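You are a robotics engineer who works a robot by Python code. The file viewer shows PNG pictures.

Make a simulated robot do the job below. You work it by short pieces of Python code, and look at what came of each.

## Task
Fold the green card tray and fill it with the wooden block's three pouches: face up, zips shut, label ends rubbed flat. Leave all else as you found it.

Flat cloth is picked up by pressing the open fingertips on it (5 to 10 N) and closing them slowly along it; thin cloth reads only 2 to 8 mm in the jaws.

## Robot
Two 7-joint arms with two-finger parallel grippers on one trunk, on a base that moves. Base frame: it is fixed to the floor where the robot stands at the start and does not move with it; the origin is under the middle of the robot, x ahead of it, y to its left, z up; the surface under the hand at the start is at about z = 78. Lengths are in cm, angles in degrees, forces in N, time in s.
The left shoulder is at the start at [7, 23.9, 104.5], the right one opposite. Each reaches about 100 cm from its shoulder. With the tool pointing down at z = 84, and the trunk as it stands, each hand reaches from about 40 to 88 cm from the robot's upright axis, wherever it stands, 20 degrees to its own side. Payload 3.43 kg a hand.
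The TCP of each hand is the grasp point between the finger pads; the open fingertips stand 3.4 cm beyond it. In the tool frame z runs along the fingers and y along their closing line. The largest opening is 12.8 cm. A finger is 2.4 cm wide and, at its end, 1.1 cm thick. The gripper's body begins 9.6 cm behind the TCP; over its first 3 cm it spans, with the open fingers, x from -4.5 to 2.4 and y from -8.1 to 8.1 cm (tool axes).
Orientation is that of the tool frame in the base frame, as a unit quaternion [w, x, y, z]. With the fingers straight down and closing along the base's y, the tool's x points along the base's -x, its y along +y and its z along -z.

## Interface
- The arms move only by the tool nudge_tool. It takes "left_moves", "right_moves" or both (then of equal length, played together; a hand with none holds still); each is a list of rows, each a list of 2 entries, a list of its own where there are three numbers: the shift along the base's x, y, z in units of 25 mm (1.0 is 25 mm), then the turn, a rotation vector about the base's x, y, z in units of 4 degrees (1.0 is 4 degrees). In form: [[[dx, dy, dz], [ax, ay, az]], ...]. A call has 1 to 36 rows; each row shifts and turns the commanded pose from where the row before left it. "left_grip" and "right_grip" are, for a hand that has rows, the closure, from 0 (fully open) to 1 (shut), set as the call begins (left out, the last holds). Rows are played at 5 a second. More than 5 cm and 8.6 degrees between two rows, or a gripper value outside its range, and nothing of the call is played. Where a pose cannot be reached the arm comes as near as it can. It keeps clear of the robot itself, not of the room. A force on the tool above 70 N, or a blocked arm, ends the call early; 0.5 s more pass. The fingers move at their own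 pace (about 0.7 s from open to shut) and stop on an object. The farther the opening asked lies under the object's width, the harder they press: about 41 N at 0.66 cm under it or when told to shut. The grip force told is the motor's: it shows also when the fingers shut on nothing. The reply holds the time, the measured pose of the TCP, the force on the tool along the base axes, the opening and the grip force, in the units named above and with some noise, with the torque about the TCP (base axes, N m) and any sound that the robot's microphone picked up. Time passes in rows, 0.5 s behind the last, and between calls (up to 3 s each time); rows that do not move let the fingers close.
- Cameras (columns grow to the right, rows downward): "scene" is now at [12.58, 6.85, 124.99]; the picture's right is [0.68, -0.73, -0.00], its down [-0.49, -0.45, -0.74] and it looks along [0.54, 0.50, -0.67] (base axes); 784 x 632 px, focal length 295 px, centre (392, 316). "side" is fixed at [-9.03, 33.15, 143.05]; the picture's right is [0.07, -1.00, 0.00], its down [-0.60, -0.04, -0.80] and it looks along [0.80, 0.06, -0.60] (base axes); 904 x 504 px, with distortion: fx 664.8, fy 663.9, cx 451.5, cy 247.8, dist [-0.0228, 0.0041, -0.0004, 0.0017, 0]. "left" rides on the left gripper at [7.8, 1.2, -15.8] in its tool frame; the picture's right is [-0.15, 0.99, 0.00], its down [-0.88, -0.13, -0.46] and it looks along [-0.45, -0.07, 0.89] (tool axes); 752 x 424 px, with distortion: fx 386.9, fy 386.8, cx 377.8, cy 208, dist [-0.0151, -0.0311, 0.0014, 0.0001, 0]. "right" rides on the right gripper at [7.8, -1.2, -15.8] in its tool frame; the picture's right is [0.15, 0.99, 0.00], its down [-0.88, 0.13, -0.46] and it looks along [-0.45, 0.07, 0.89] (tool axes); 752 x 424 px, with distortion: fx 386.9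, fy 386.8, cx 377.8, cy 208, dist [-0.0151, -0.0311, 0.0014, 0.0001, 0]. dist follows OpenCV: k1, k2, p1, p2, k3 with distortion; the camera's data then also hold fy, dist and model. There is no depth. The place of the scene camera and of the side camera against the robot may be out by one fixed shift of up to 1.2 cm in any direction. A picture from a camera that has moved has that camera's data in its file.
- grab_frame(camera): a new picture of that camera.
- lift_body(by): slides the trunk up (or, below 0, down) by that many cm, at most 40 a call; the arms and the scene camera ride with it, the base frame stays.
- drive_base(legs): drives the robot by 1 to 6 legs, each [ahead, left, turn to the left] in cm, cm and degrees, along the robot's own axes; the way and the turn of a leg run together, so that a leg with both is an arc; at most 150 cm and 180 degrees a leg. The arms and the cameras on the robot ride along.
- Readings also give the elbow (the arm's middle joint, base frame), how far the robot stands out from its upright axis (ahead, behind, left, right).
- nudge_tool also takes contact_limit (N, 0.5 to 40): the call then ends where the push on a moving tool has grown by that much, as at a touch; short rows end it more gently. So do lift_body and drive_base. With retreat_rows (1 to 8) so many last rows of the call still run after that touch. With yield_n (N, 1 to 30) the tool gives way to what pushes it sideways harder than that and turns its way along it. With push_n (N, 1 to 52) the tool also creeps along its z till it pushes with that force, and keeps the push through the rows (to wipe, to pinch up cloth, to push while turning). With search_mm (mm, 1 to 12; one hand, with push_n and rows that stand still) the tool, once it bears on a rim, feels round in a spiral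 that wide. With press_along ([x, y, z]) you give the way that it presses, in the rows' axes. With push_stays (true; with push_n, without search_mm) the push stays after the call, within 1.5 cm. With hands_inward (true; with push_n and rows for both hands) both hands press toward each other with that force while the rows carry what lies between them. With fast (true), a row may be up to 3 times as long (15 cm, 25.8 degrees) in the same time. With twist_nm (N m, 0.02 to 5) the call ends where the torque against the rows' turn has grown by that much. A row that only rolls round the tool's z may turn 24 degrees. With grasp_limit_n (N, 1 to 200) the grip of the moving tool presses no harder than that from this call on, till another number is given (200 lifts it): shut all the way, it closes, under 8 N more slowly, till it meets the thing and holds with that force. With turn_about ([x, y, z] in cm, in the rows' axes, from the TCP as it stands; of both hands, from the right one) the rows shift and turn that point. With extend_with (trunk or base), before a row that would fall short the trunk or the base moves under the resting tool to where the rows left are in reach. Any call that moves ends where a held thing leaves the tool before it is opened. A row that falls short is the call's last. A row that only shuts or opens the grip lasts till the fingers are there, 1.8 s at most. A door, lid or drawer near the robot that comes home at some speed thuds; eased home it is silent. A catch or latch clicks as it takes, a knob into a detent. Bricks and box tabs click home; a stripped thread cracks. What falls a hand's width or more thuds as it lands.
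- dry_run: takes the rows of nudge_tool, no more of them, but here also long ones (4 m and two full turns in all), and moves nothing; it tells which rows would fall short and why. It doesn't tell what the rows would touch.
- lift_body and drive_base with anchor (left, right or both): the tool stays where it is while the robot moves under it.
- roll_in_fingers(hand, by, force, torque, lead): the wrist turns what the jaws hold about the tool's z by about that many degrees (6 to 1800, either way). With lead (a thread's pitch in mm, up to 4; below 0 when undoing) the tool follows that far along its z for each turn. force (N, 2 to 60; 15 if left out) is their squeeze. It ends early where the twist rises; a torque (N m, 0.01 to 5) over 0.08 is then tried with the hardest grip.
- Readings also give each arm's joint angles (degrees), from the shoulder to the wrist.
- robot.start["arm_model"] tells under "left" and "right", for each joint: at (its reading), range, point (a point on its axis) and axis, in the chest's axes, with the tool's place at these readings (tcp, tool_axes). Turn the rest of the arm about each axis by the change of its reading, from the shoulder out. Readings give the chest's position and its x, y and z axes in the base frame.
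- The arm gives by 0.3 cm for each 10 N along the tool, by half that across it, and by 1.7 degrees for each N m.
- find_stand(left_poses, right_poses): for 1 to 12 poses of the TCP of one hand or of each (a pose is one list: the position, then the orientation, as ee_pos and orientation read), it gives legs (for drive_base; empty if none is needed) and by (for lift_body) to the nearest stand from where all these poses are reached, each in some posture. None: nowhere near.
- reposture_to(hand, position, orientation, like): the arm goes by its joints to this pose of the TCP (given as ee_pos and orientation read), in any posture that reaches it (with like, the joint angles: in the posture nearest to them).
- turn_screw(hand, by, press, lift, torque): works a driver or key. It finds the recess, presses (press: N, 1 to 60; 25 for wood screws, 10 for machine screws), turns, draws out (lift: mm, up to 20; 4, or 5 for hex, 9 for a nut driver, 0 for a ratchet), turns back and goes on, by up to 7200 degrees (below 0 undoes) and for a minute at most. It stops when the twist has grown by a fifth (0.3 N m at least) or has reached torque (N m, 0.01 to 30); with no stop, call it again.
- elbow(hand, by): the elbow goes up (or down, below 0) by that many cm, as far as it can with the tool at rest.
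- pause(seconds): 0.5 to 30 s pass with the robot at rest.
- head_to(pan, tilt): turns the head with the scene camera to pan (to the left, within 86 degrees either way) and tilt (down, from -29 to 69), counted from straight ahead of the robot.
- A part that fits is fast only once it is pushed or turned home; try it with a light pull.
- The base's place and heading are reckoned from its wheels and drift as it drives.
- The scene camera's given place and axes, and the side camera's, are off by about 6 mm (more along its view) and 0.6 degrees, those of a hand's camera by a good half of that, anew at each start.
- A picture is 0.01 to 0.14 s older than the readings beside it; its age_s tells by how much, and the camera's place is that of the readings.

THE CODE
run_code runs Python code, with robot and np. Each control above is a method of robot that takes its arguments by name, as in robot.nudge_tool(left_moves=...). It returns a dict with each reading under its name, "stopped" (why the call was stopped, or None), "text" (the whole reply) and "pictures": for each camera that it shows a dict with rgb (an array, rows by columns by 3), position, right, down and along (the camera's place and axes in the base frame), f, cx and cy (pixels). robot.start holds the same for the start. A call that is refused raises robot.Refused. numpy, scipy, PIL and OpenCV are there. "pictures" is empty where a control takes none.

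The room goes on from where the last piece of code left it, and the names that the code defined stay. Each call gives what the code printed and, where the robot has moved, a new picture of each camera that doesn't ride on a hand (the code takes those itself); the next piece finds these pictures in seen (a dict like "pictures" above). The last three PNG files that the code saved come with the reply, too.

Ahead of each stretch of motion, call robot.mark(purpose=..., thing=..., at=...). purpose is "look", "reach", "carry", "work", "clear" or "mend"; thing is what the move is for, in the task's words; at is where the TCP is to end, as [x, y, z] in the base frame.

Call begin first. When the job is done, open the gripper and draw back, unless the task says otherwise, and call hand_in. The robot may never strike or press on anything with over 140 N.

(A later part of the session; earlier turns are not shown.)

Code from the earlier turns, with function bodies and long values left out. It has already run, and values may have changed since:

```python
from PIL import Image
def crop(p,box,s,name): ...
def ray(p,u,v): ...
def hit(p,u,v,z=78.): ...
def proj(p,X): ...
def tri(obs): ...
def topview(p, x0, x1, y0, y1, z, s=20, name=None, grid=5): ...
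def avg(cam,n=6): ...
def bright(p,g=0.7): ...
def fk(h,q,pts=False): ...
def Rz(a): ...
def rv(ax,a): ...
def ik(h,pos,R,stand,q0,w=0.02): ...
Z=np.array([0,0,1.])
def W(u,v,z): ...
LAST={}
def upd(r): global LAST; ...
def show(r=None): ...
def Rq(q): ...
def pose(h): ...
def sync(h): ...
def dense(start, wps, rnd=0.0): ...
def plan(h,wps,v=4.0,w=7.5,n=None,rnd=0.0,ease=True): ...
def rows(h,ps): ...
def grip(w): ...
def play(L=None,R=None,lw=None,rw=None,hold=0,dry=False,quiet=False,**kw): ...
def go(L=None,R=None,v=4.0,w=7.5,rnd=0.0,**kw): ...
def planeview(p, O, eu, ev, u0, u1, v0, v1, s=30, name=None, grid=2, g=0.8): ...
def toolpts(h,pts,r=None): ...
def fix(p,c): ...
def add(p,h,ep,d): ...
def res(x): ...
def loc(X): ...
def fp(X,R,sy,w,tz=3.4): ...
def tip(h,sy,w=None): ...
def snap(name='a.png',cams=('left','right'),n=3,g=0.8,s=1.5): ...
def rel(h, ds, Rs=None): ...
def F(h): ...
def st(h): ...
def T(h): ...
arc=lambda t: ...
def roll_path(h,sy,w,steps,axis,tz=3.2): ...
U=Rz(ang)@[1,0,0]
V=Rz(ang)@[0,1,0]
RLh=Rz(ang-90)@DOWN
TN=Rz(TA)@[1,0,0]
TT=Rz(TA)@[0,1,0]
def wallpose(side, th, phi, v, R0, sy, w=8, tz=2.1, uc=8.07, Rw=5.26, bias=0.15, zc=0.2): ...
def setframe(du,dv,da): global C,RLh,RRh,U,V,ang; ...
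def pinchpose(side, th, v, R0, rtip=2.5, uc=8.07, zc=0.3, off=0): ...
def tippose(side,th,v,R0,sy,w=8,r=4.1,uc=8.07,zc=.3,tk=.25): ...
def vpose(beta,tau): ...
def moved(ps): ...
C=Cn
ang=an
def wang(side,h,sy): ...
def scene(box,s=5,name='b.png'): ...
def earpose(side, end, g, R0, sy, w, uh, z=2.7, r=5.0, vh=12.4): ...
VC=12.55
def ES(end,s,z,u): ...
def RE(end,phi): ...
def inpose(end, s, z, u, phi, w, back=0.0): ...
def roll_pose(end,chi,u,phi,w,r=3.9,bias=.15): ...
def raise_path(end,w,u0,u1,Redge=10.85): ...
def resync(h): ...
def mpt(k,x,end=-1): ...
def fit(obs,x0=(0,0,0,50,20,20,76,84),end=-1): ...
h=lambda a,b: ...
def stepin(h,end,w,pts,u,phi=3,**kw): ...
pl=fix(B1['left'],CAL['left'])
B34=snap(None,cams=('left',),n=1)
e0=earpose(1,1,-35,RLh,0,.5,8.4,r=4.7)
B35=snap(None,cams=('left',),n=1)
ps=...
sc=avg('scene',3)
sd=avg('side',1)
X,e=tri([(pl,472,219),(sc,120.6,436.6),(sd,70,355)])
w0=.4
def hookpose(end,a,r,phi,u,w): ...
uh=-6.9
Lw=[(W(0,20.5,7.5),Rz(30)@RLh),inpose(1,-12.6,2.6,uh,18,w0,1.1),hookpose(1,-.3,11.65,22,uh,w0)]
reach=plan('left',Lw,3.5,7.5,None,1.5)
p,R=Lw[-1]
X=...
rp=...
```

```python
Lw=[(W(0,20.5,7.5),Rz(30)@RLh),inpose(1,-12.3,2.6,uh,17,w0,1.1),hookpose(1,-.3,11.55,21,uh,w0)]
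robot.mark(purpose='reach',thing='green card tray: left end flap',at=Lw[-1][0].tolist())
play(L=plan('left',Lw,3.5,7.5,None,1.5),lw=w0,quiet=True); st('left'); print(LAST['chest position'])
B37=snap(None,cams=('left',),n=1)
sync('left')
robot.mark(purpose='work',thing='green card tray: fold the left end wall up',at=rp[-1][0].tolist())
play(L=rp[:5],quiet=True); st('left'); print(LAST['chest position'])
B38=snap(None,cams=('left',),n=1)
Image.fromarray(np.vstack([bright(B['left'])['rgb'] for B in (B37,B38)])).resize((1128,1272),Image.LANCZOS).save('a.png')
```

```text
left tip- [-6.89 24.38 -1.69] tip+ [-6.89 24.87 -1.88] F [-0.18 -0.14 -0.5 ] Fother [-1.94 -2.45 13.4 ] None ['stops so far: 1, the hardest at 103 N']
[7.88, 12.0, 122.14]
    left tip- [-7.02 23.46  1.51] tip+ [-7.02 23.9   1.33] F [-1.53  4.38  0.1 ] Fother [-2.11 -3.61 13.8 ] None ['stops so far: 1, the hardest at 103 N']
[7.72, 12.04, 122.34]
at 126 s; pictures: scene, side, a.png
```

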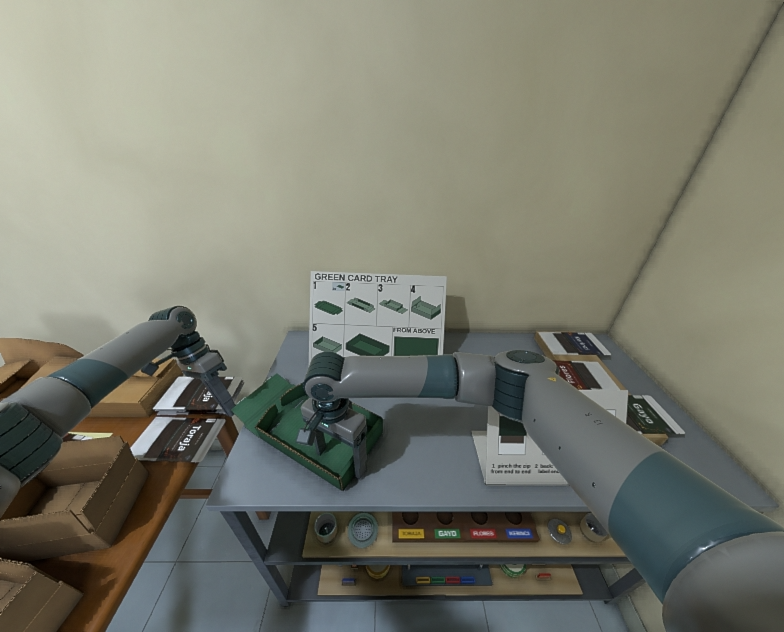

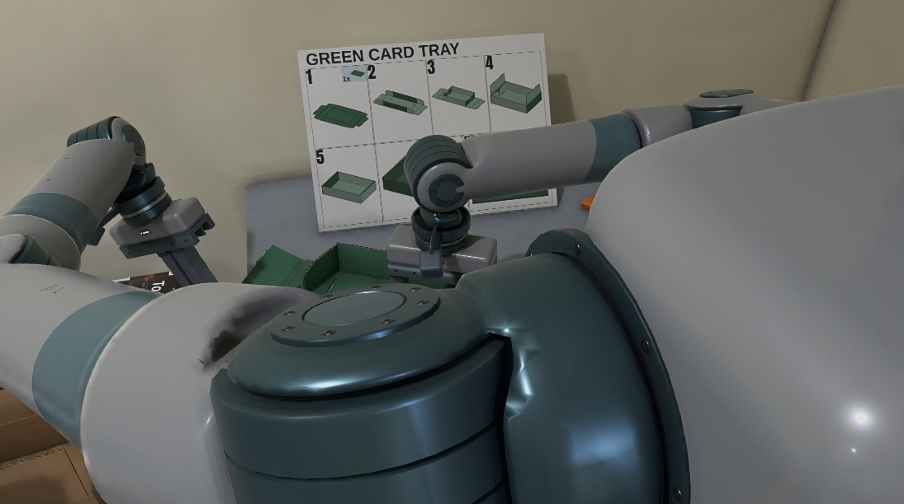

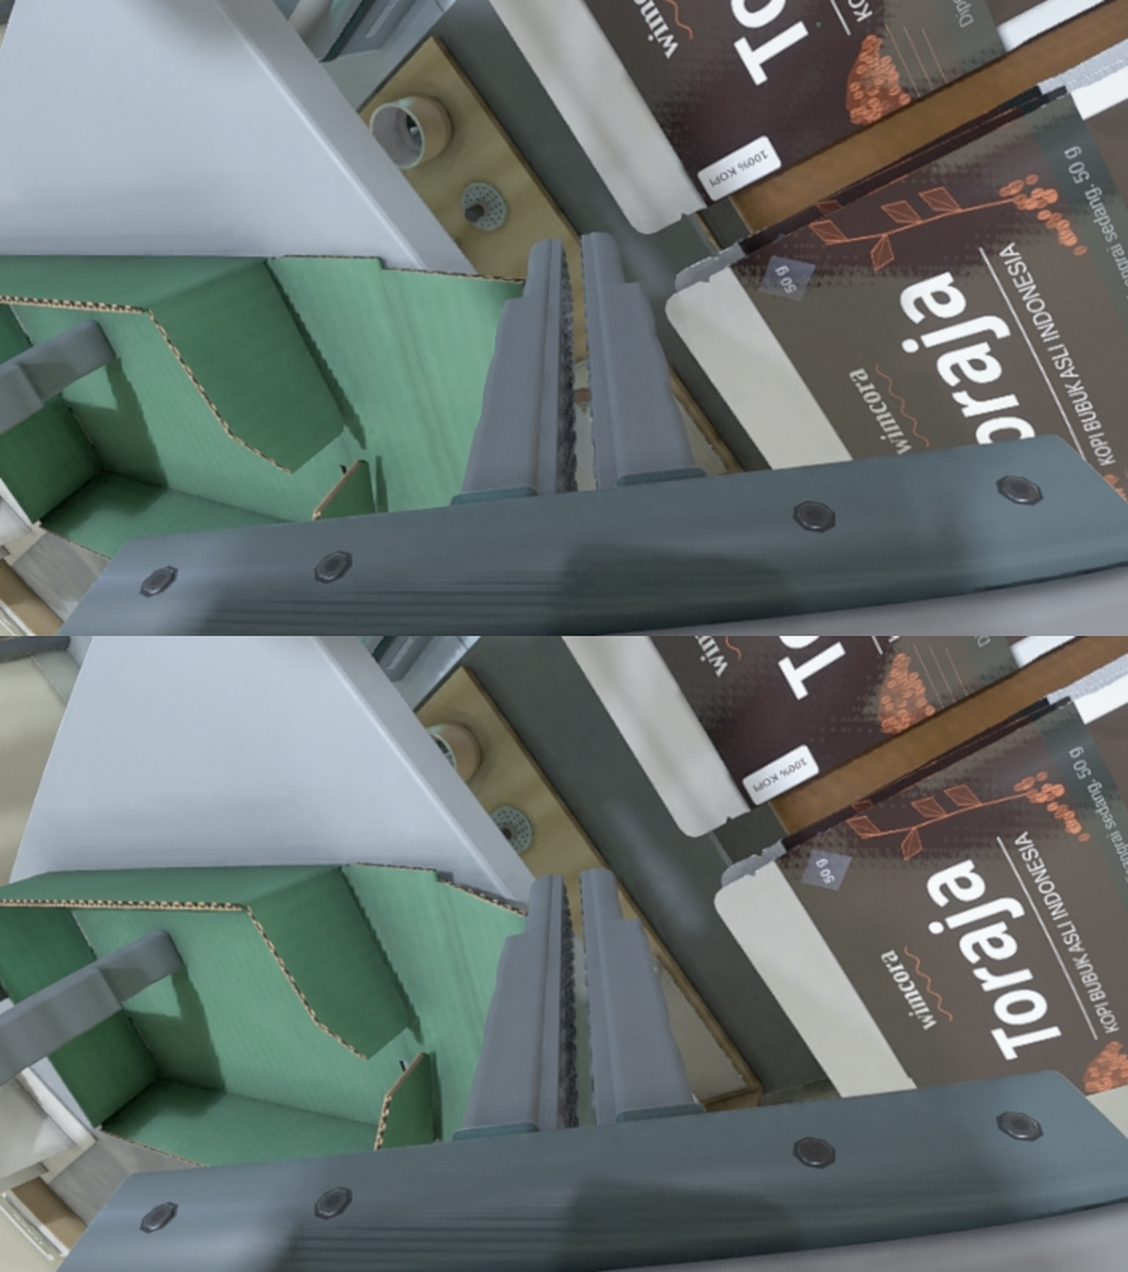

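```python
ps=[hookpose(1,a,r,phi,u,w0) for a,r,phi,u in [(24,10.8,22,-6.8),(31,10.7,21,-6.5),(38,10.6,20,-6.1),(45,10.5,18,-5.7),(52,10.4,16,-5.3)]]
play(L=ps,quiet=True); st('left')
wE=5.0
ps=[hookpose(1,a,r,phi,u,wE) for a,r,phi,u in [(58,10.4,14,-5),(64,10.4,13,-4.7),(70,10.4,12,-4.4)]]
play(L=ps,lw=wE,quiet=True); st('left')
B39=snap(cams=('left',),n=2,s=2)
```

```text
left tip- [-5.43 19.6   6.14] tip+ [-5.43 20.06  6.01] F [-1.18  2.21 -3.2 ] Fother [ 3.56 -1.4  14.1 ] None ['stops so far: 1, the hardest at 103 N']
    left tip- [-4.4  16.98  7.79] tip+ [-4.37 21.88  6.77] F [-1.33  3.91 -3.8 ] Fother [ 5.23 -4.02 14.7 ] None ['stops so far: 1, the hardest at 103 N']
at 129 s; pictures: scene, side, a.png
```

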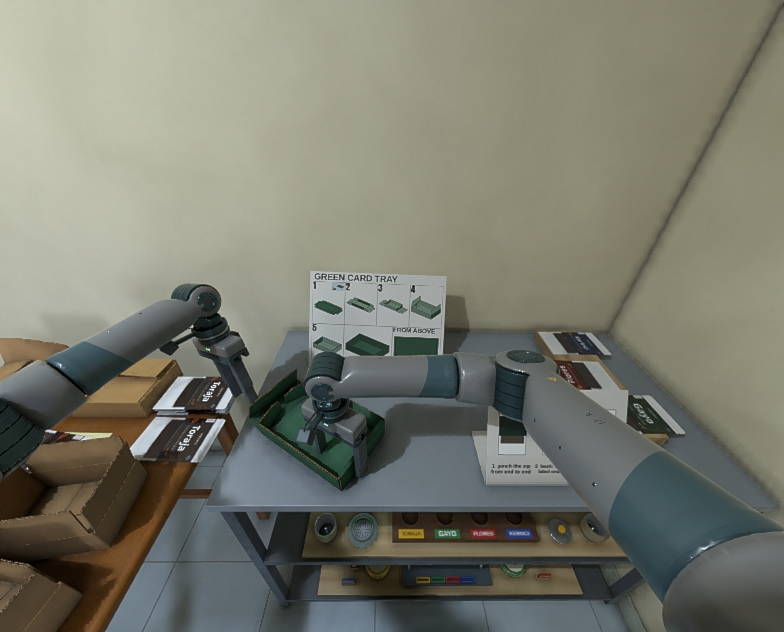

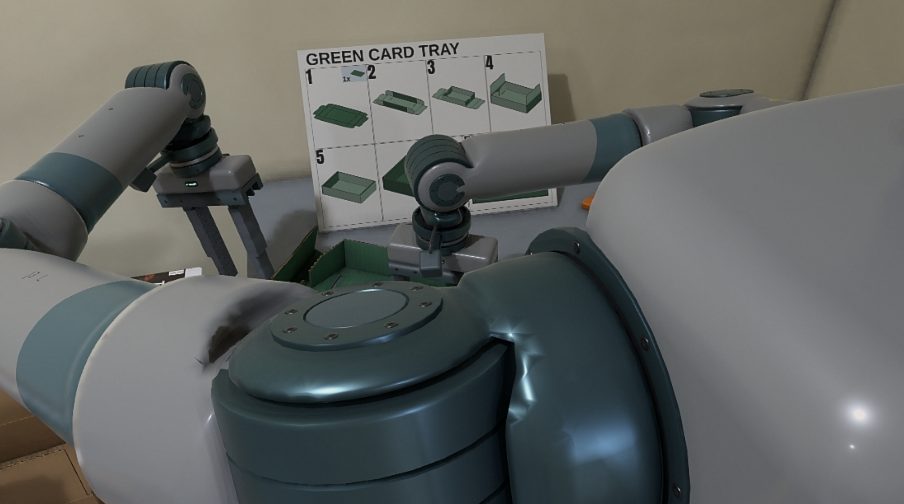

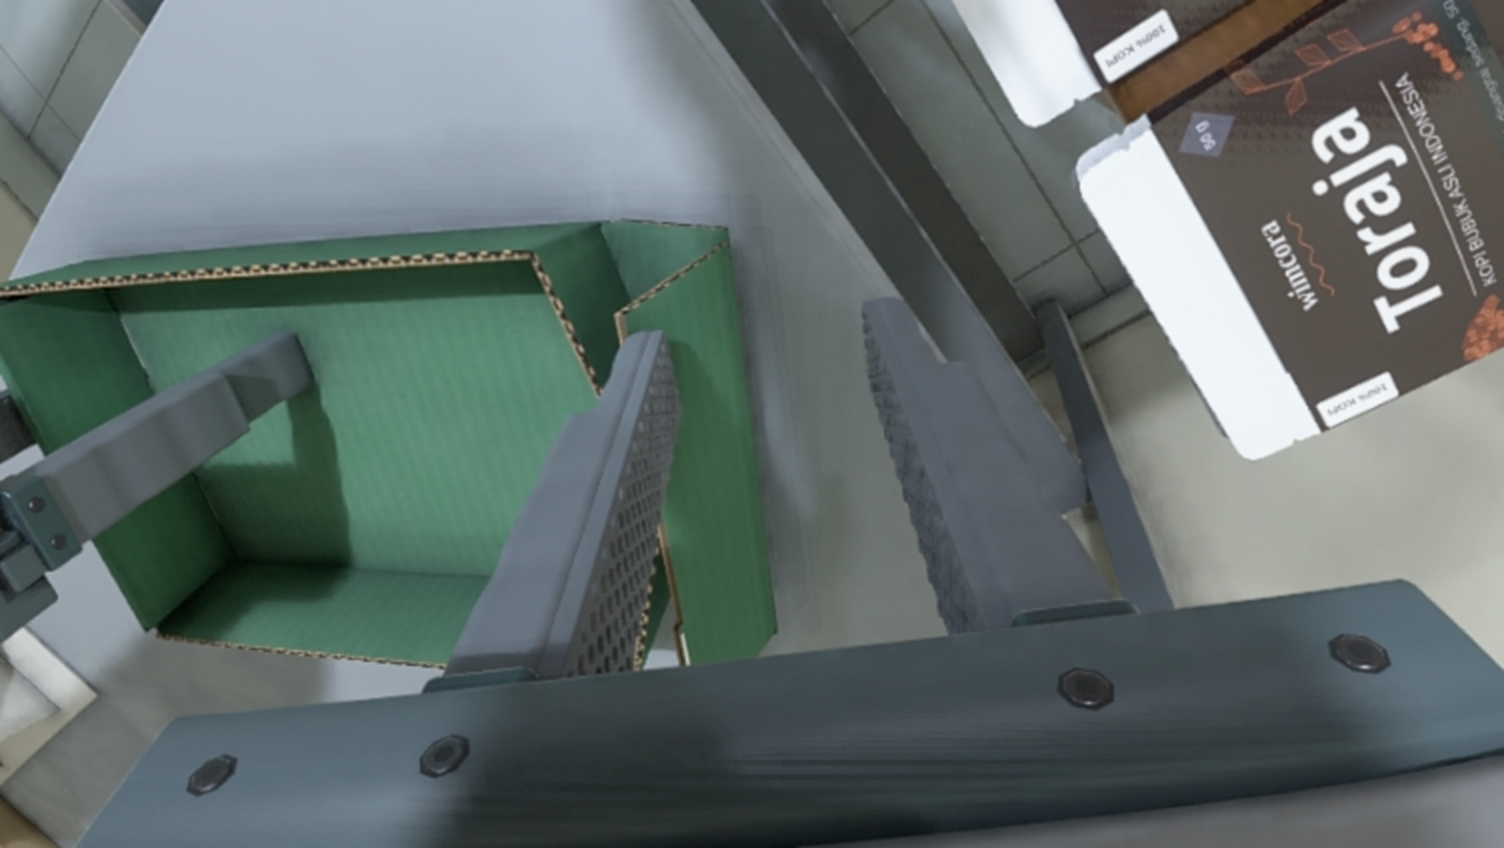

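```python
print(C,ang,U,V,VC)
print(st('left'),st('right'))
```

```text
[59.34 45.56 78.  ] -11.799999999999999 [ 0.98 -0.2   0.  ] [0.2  0.98 0.  ] 12.55
    left tip- [-4.4  16.98  7.79] tip+ [-4.37 21.88  6.77] F [-1.33  3.91 -3.8 ] Fother [ 5.23 -4.02 14.7 ] None ['stops so far: 1, the hardest at 103 N']
    right tip- [ -2.97 -13.38   0.47] tip+ [-2.86 -3.46  0.28] F [ 5.23 -4.02 14.7 ] Fother [-1.33  3.91 -3.8 ] None ['stops so far: 1, the hardest at 103 N']
None None
at 129 s; pictures: none, as the robot has not moved
```

```python
B40=snap('a.png',cams=('left',),n=4,s=2)
B40r=snap('b.png',cams=('right',),n=4,s=2)
```

```text
at 129 s; pictures: a.png, b.png
```

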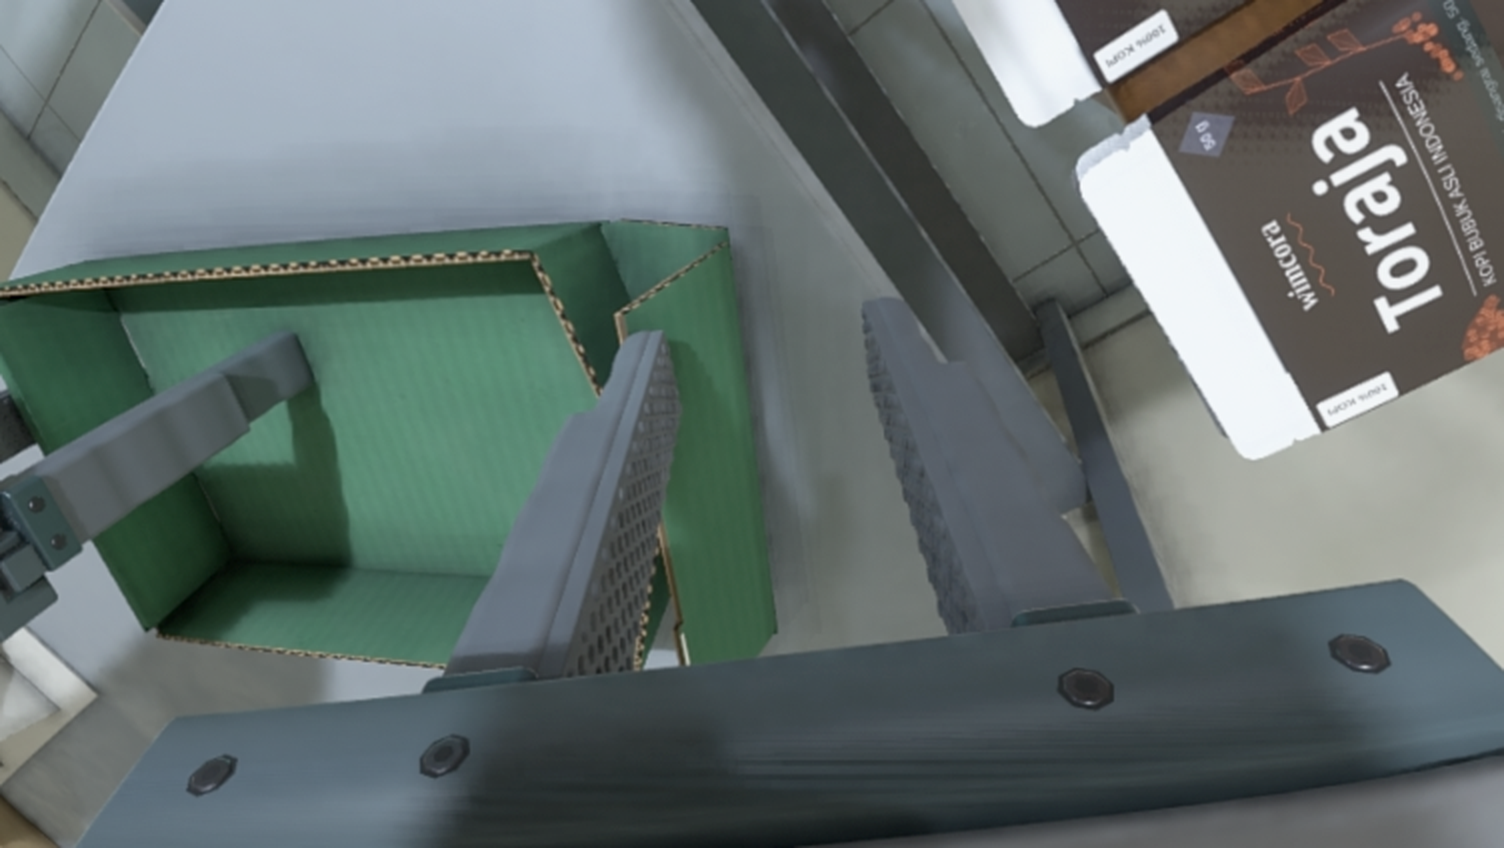

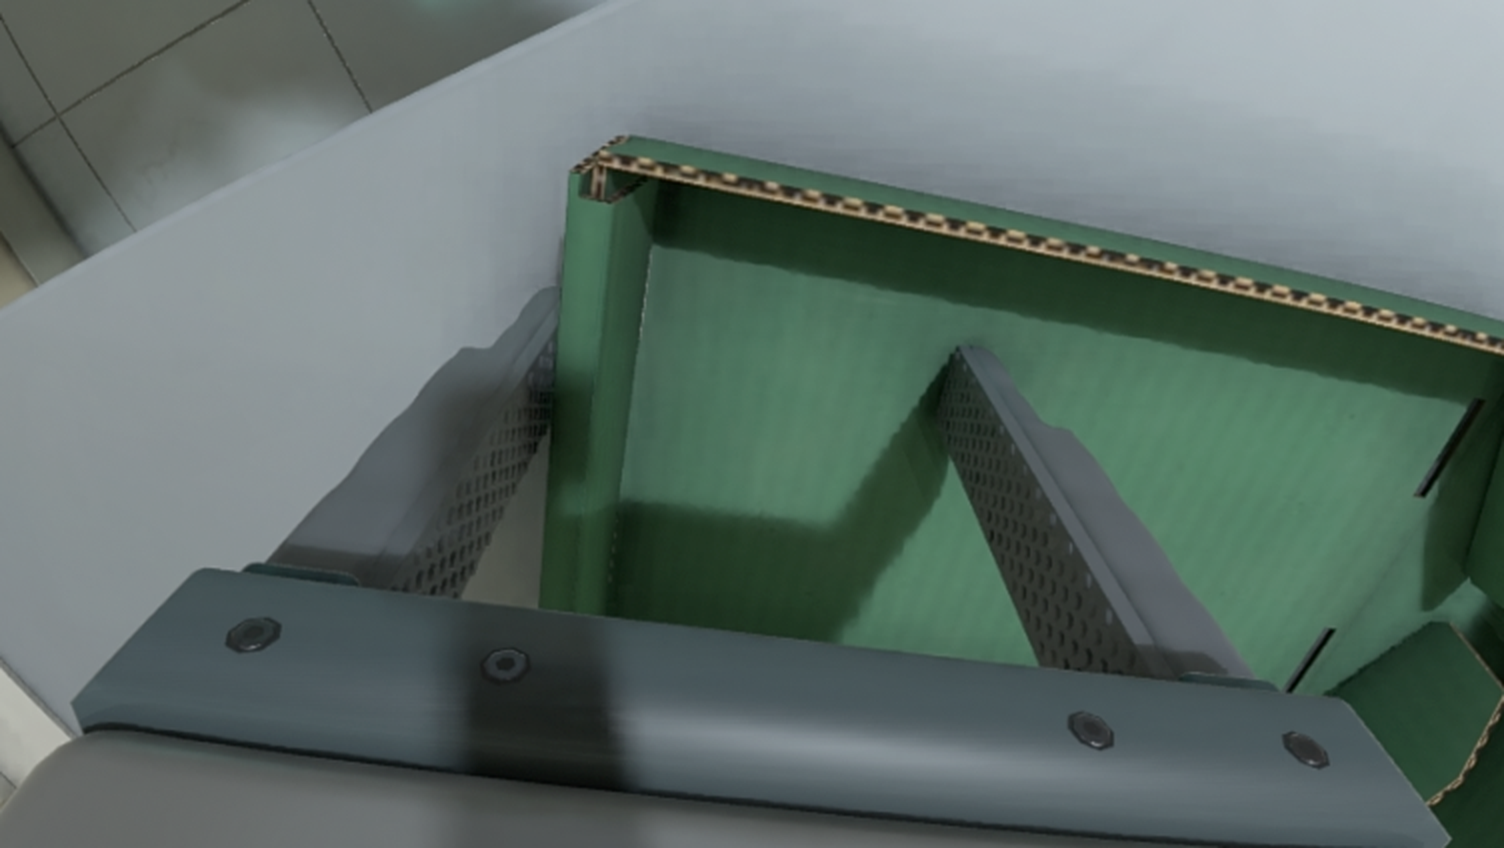

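```python
hh=lambda a,b:[a/2-.25,b/2-.25]
pl=B40['left'];pr=B40r['right']
obs=[(pl,'h0N',hh(608,222)),(pl,'h1N',hh(728,230)),(pl,'h2N',hh(724,245)),(pl,'h3N',hh(620,314)),(pl,'wNL',hh(535,255)),(pl,('wNL','wNR'),hh(10,291)),
(pl,('(8.07,-10,.3)','(8.07,10,.3)'),hh(235,561)),(pl,('(8.07,-10,.3)','(8.07,10,.3)'),hh(485,577)),
(pr,'sNL',hh(1450,448)),(pr,('wNL','wNR'),hh(1490,343)),(pr,('wNL','wNR'),hh(640,166)),(pr,('sNL','sFL'),hh(1310,660)),(pl,'h2F',hh(776,632))]
x=fit(obs,(0,0,0,50,20,20,90,90),end=1)
x=fit(obs[:8]+obs[-1:],(0,0,0,50,20,20,90,90),end=1)
for uv in [(1480,400),(1420,495),(1332,630),(652,245),(620,500)]: print(loc(hit(pr,*hh(*uv),78.3)))
for uv in [(120,315),(150,385),(232,560),(608,222),(485,577)]: print(loc(hit(pl,*hh(*uv),78.3)))
```

```text
{'du': 0.71, 'dv': -0.35, 'da': -2.67, 'th': 24.95, 'b1': 55.65, 'b2': 29.15, 'tn': 83.66, 'tf': 90.0} [ 0.1 -0.6 -1.3 -0.7  0.8  0.8  0.2 -2.1 -2.4 -3.8 -0.5 -1.8 -0.6  0.3  1.5  6.2 -1.9  1.4 -0.4  1.1]
{'du': 0.63, 'dv': -0.35, 'da': -3.03, 'th': 25.0, 'b1': 55.84, 'b2': 29.47, 'tn': 86.0, 'tf': 90.0} [ 0.7 -0.6 -0.5 -0.2  1.5  1.4  0.2 -1.8 -1.  -0.1  0.4 -0.7 -0.1 -1.1  1.4]
[-4.72 11.78  0.3 ]
[-1.5  11.59  0.3 ]
[ 3.83 11.37  0.3 ]
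[ -5.59 -11.64   0.3 ]
[  2.28 -12.03   0.3 ]
[ -5.58 -11.44   0.3 ]
[ -2.13 -11.77   0.3 ]
[  7.94 -12.52   0.3 ]
[-6.87 12.71  0.3 ]
[8.82 2.34 0.3 ]
at 129 s; pictures: none, as the robot has not moved
```

```python
x=fit(obs,(0,0,0,50,20,20,90,90),end=1)
for k in ['h0N','h1N','h2N','h3N','h3F']: print(k,loc(mpt(k,x,1)))
print(loc(pl['position']))
sc=avg('scene',4)
print(proj(sc,[mpt(k,x,1) for k in ['h0N','h1N','h2N','h3N','h3F']]))
c=proj(sc,[mpt('h2N',x,1)])[0].astype(int)
im=Image.fromarray(bright(sc,.8)['rgb']).crop((c[0]-70,c[1]-70,c[0]+110,c[1]+50)).resize((1260,840),Image.LANCZOS); im.save('a.png')
Image.fromarray(bright(pl,.7)['rgb']).crop((250,90,430,340)).resize((900,1250),Image.LANCZOS).save('b.png')
```

```text
{'du': 0.71, 'dv': -0.35, 'da': -2.67, 'th': 24.95, 'b1': 55.65, 'b2': 29.15, 'tn': 83.66, 'tf': 90.0} [ 0.1 -0.6 -1.3 -0.7  0.8  0.8  0.2 -2.1 -2.4 -3.8 -0.5 -1.8 -0.6  0.3  1.5  6.2 -1.9  1.4 -0.4  1.1]
h0N [-6.89 12.67  0.17]
h1N [-6.67 17.47  2.41]
h2N [-6.26 17.55  3.05]
h3N [-6.09 15.84  7.8 ]
h3F [ 8.99 15.14  7.8 ]
[-11.9   24.08  25.67]
[[265.54 443.77]
 [250.58 429.22]
 [251.03 426.23]
 [251.36 416.08]
 [298.7  377.11]]
at 129 s; pictures: a.png, b.png
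```

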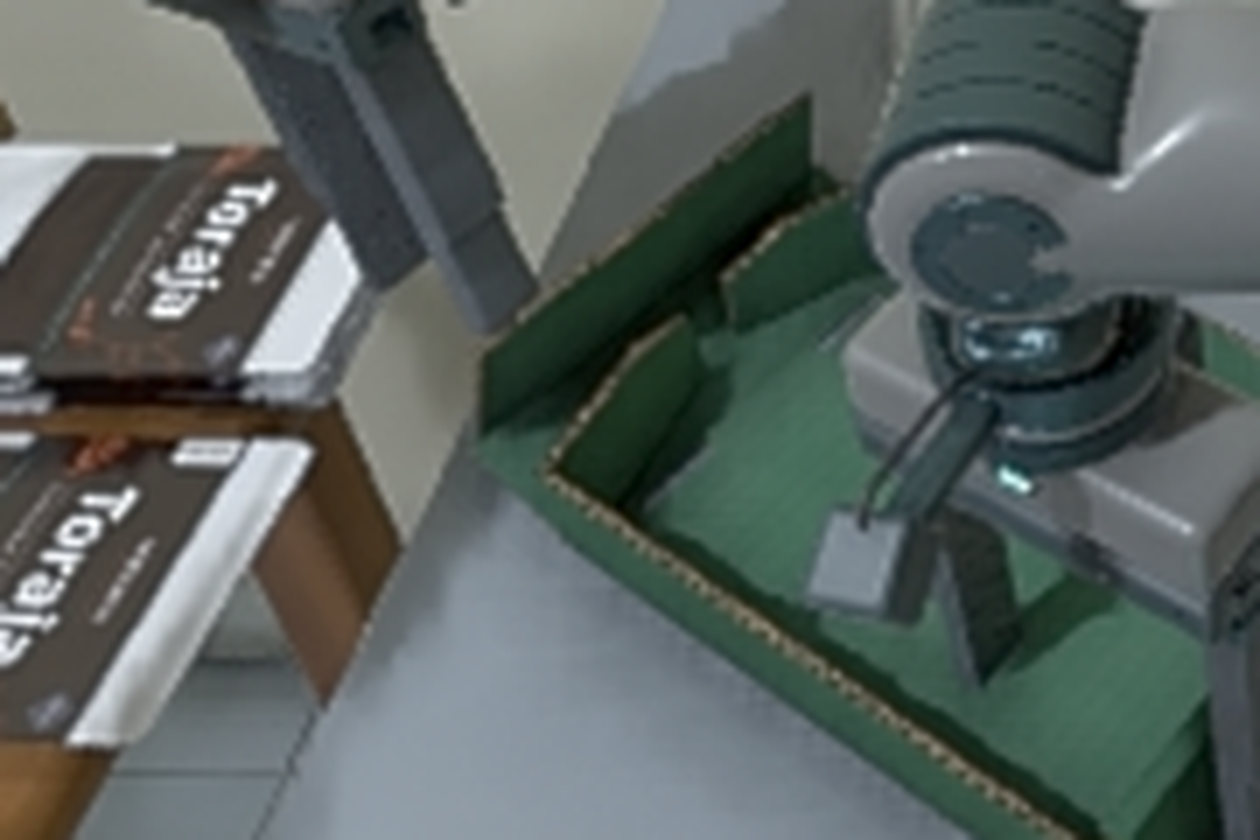

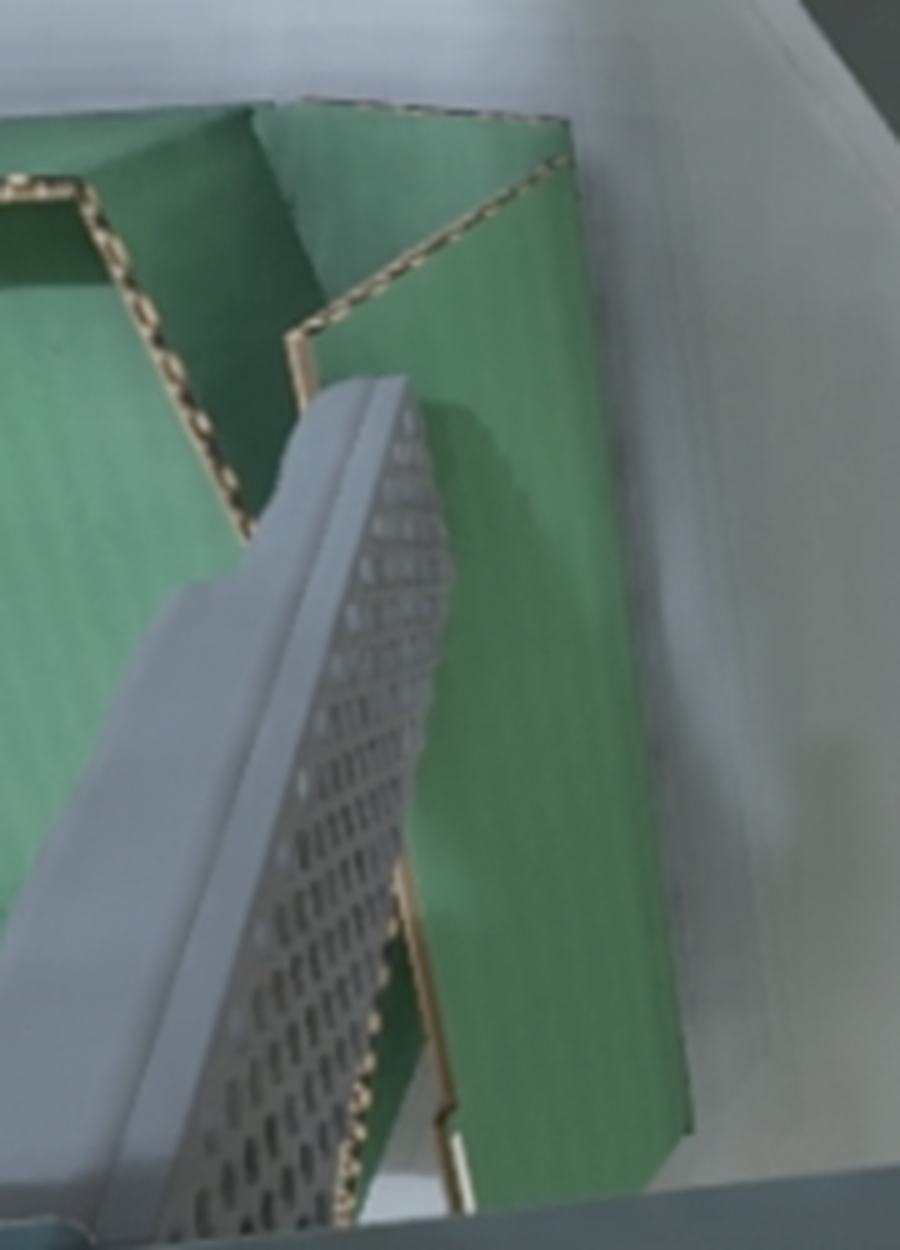

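```python
setframe(0.7,-0.35,-2.7)
for uv in [(535,255),(570,335),(600,395),(665,560),(640,665),(445,665),(160,633)]: print('Ltop',uv,loc(hit(pl,*hh(*uv),83.45)))
for uv in [(603,228),(622,290),(628,300)]: print('Lbot',uv,loc(hit(pl,*hh(*uv),78.4)))
for uv in [(1480,400),(1420,495),(1332,630),(1290,690),(1480,480),(1470,570),(1330,695),(1385,655),(1440,620)]: print('Rbot',uv,loc(hit(pr,*hh(*uv),78.35)))
for uv in [(1500,690),(1430,805)]: print('Rtop',uv,loc(hit(pr,*hh(*uv),83.)))
Image.fromarray(bright(pr,.6)['rgb']).crop((600,150,752,424)).resize((760,1370),Image.LANCZOS).save('a.png')
st('left');st('right'); print(loc(pr['position']))
```

```text
Ltop (535, 255) [-8.5  12.5   5.45]
Ltop (570, 335) [-6.   13.02  5.45]
Ltop (600, 395) [-3.97 13.57  5.45]
Ltop (665, 560) [ 2.41 14.63  5.45]
Ltop (640, 665) [ 7.51 12.75  5.45]
Ltop (445, 665) [8.38 3.96 5.45]
Ltop (160, 633) [  8.1  -11.41   5.45]
Lbot (603, 228) [-8.01 12.5   0.4 ]
Lbot (622, 290) [-5.73 12.77  0.4 ]
Lbot (628, 300) [-5.35 12.92  0.4 ]
Rbot (1480, 400) [-6.   11.81  0.35]
Rbot (1420, 495) [-2.78 11.77  0.35]
Rbot (1332, 630) [ 2.54 11.8   0.35]
Rbot (1290, 690) [ 5.29 11.76  0.35]
Rbot (1480, 480) [-3.62 13.41  0.35]
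Rbot (1470, 570) [-0.55 15.15  0.35]
Rbot (1330, 695) [ 5.26 13.31  0.35]
Rbot (1385, 655) [ 3.23 14.26  0.35]
Rbot (1440, 620) [ 1.5  15.35  0.35]
Rtop (1500, 690) [ 0.37 12.85  5.  ]
Rtop (1430, 805) [ 5.01 13.69  5.  ]
    left tip- [-5.91 17.07  7.79] tip+ [-6.12 21.96  6.77] F [-1.51  3.84 -3.8 ] Fother [ 5.41 -3.76 14.7 ] None ['stops so far: 1, the hardest at 103 N']
    right tip- [ -3.05 -13.19   0.47] tip+ [-3.41 -3.28  0.28] F [ 5.41 -3.76 14.7 ] Fother [-1.51  3.84 -3.8 ] None ['stops so far: 1, the hardest at 103 N']
[-11.33  -9.36  19.7 ]
at 129 s; pictures: a.png
```

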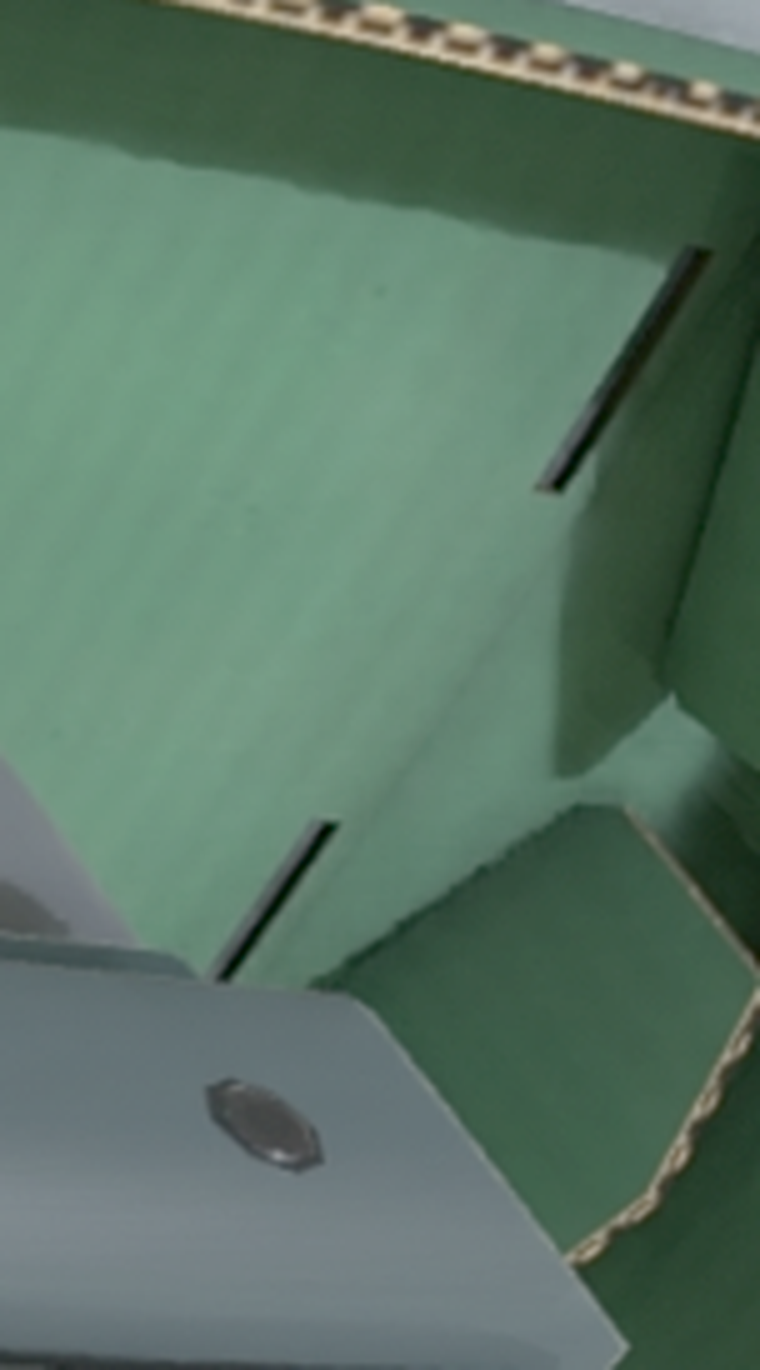

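```python
wE=5.0
pts=[(-4.3,7.6,-5.8),(-4.9,6.9,-5.6),(-5.15,6.1,-5.3),(-5.2,5.3,-5.0),(-4.6,5.8,-4.9),(-3.9,5.95,-4.8),(-3.2,5.8,-4.8)]
ps=[inpose(1,s_,z_,u_,12,wE,.9) for s_,z_,u_ in pts]
robot.mark(purpose='mend',thing='green card tray, left end wall caught on the ears',at=list(ps[-1][0]))
play(L=ps,quiet=True,contact_limit=15); st('left')
B41=snap('a.png',cams=('left','right'),s=1.5)
```

```text
left tip- [-4.68 16.69  5.78] tip+ [-4.66 21.67  4.74] F [-0.74  4.04  4.4 ] Fother [ 4.17 -3.36 13.  ] None ['stops so far: 1, the hardest at 103 N']
at 132 s; pictures: scene, side, a.png
```

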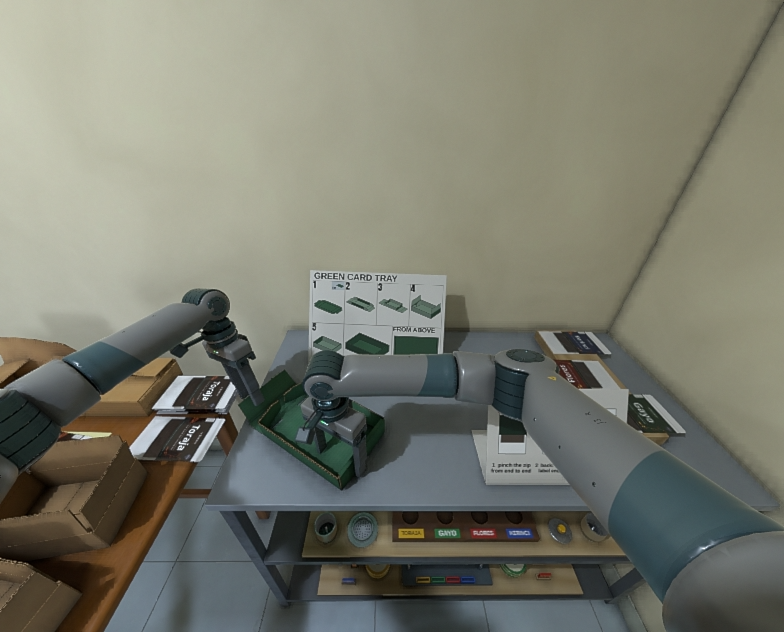

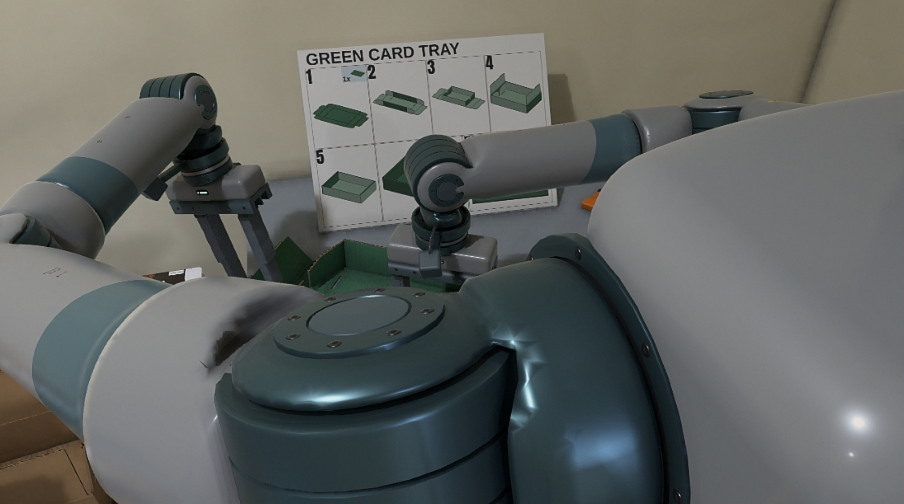

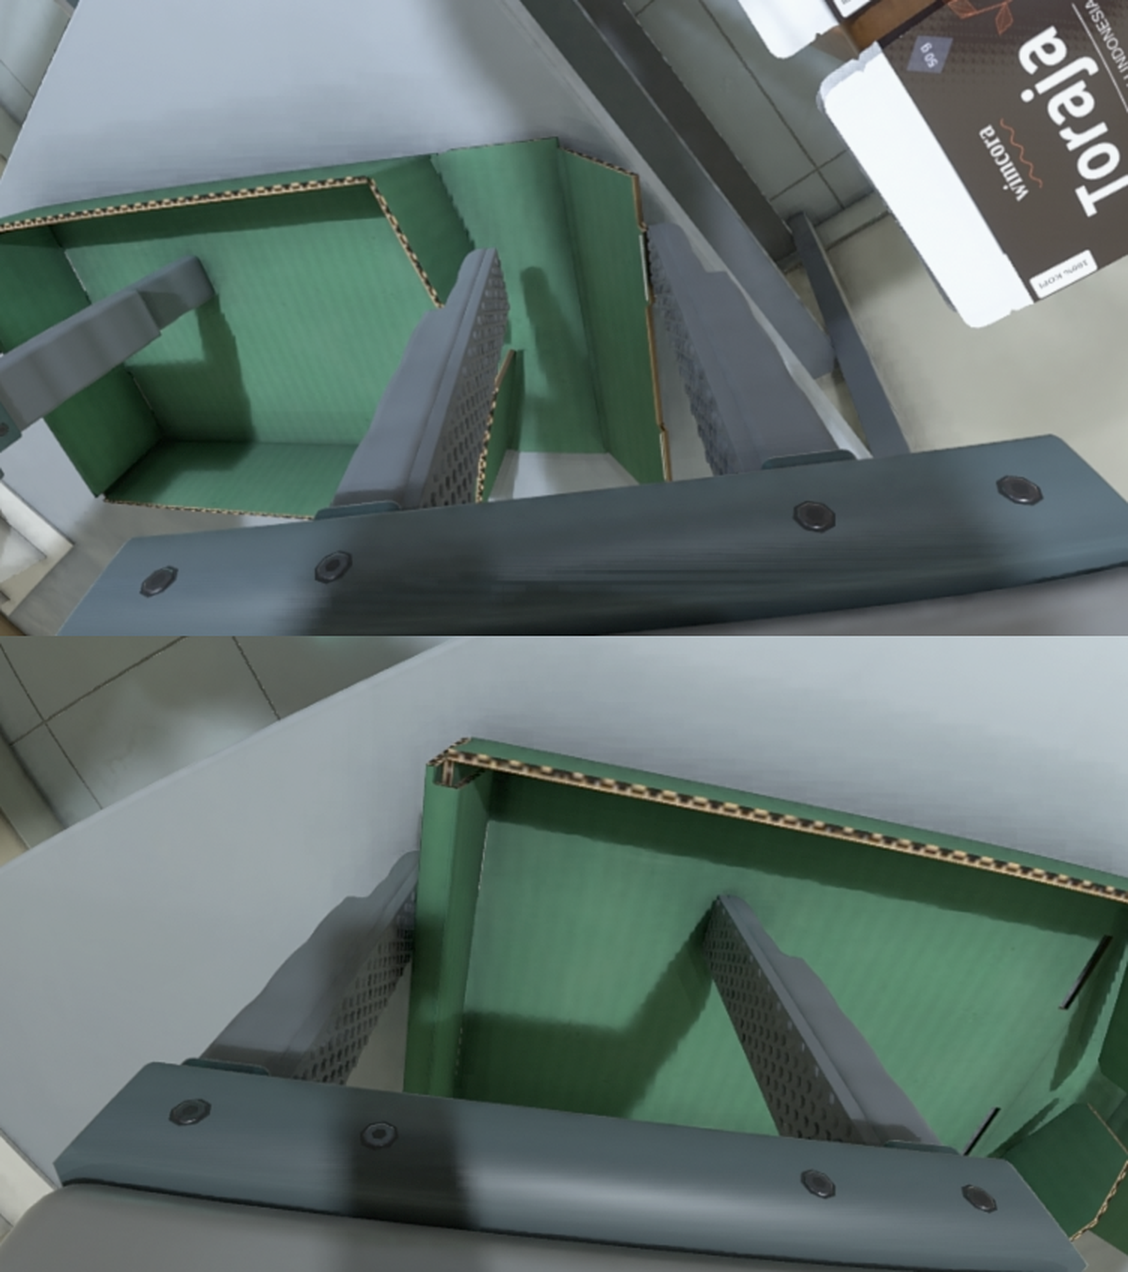

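```python
def toolfrom(p,h):
    Rt=np.array([[-0.15,0.99,0.0],[-0.88,-0.13,-0.46],[-0.45,-0.07,0.89]]) if h=='left' else np.array([[0.15,0.99,0.0],[-0.88,0.13,-0.46],[-0.45,0.07,0.89]])
    Rc=np.array([p['right'],p['down'],p['along']]); R=Rc.T@Rt; u_,_,vt=np.linalg.svd(R); R=u_@vt
    return np.array(p['position'])-R@np.array([7.8,1.2 if h=='left' else -1.2,-15.8]),R
for n_ in range(33,42):
    b=globals().get('B%d'%n_)
    if b and 'left' in b:
        p_,R_=toolfrom(b['left'],'left'); print(n_,loc(p_+R_[:,2]*3.4),'z',np.array([R_[:,2]@U,R_[:,2]@V,R_[2,2]]),'y',np.array([R_[:,1]@U,R_[:,1]@V]))
w7=7.0
EP=lambda u,v,z,phi=6: fp(W(u,v,z),RE(1,phi),-1,w7)
wps=[EP(-5.3,15.6,4.0),EP(-5.3,9.2,3.8),EP(-4.5,11.5,7.2),EP(5.1,16.3,7.2),EP(5.1,16.3,4.0),EP(5.1,9.3,3.8),EP(4.5,11.5,7.5)]
go(L=wps,dry=True)
for u_ in (-7.5,-5.6,-4.4,-3.2): print(u_,W(u_,23.65,0)@TT)
Image.fromarray(np.vstack([B37['left']['rgb'],B38['left']['rgb']])).save('a.png')
```

```text
33 [-13.39  16.23   2.17] z [ 0.    0.01 -1.  ] y [1.   0.05]
34 [-6.58 16.28  2.03] z [ 0.01  0.   -1.  ] y [1.   0.05]
35 [10.87 16.24  2.21] z [ 0.01  0.01 -1.  ] y [1.   0.04]
36 [ 2.5  16.94  2.24] z [ 0.01  0.   -1.  ] y [1.   0.05]
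37 [-8.69 24.03 -2.09] z [ 0.01 -0.35 -0.94] y [-0.05  0.93]
38 [-8.65 22.98  1.22] z [ 0.01 -0.37 -0.93] y [-0.04  0.93]
39 [-5.98 19.13  6.99] z [-0.   -0.2  -0.98] y [-0.04  0.98]
40 [-5.98 19.13  6.99] z [-0.   -0.2  -0.98] y [-0.04  0.98]
41 [-4.75 18.83  5.02] z [-0.01 -0.2  -0.98] y [0.   0.98]
every row is in reach
-7.5 48.58251801422107
-5.6 47.5672485503804
-4.4 46.92602573111262
-3.2 46.284802911844814
at 132 s; pictures: scene, side, a.png
```

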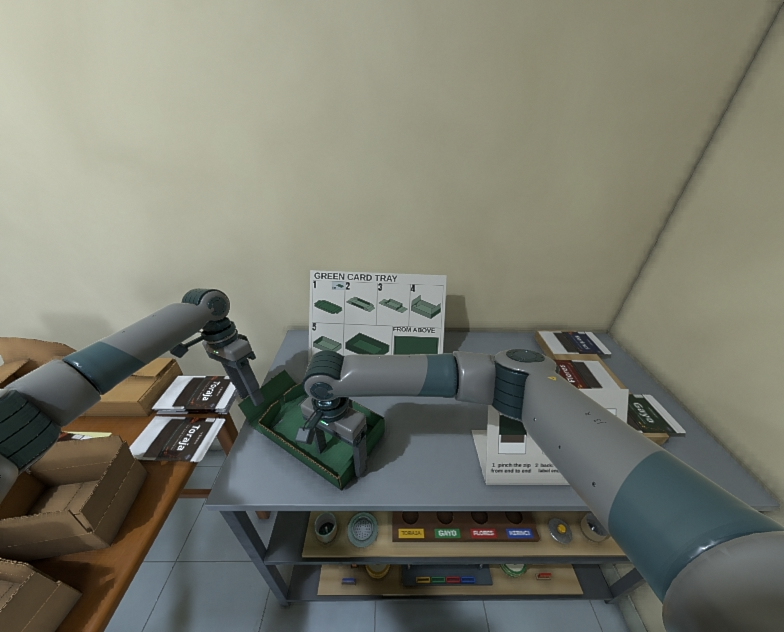

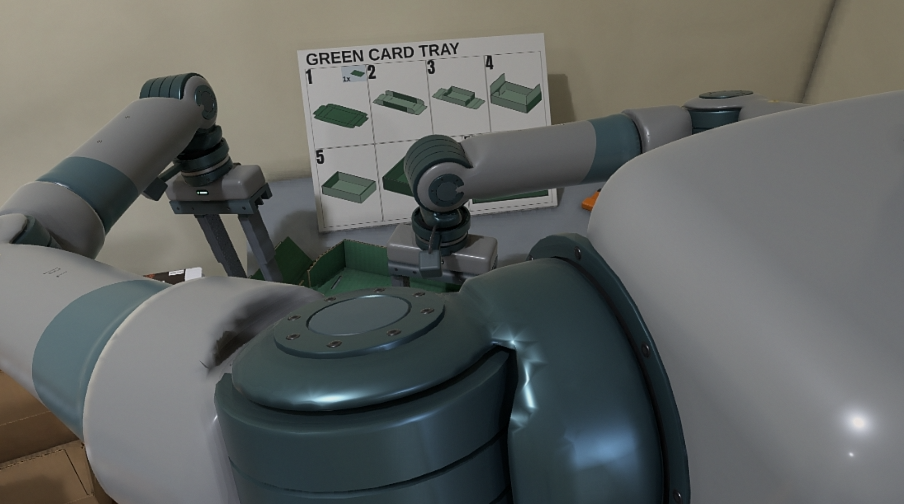

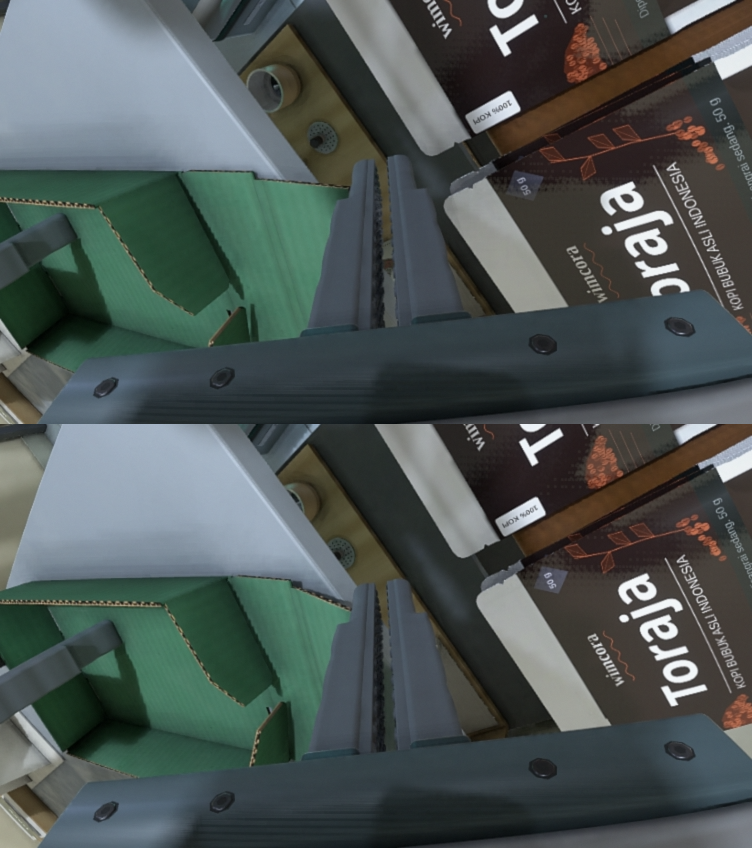

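```python
ims=[]
for n_ in (36,37,38,39,41):
    b=globals()['B%d'%n_]['left']
    planeview(bright(b,.7),W(0,0,5.45),V,U,2,22,-11,11,20,'t.png',2)
    ims.append(np.array(Image.open('t.png').convert('RGB')))
Image.fromarray(np.vstack([np.hstack(ims[:3]),np.hstack(ims[3:]+[ims[0]*0])])).save('a.png')
import os; os.remove('t.png')
```

```text
at 132 s; pictures: a.png
```

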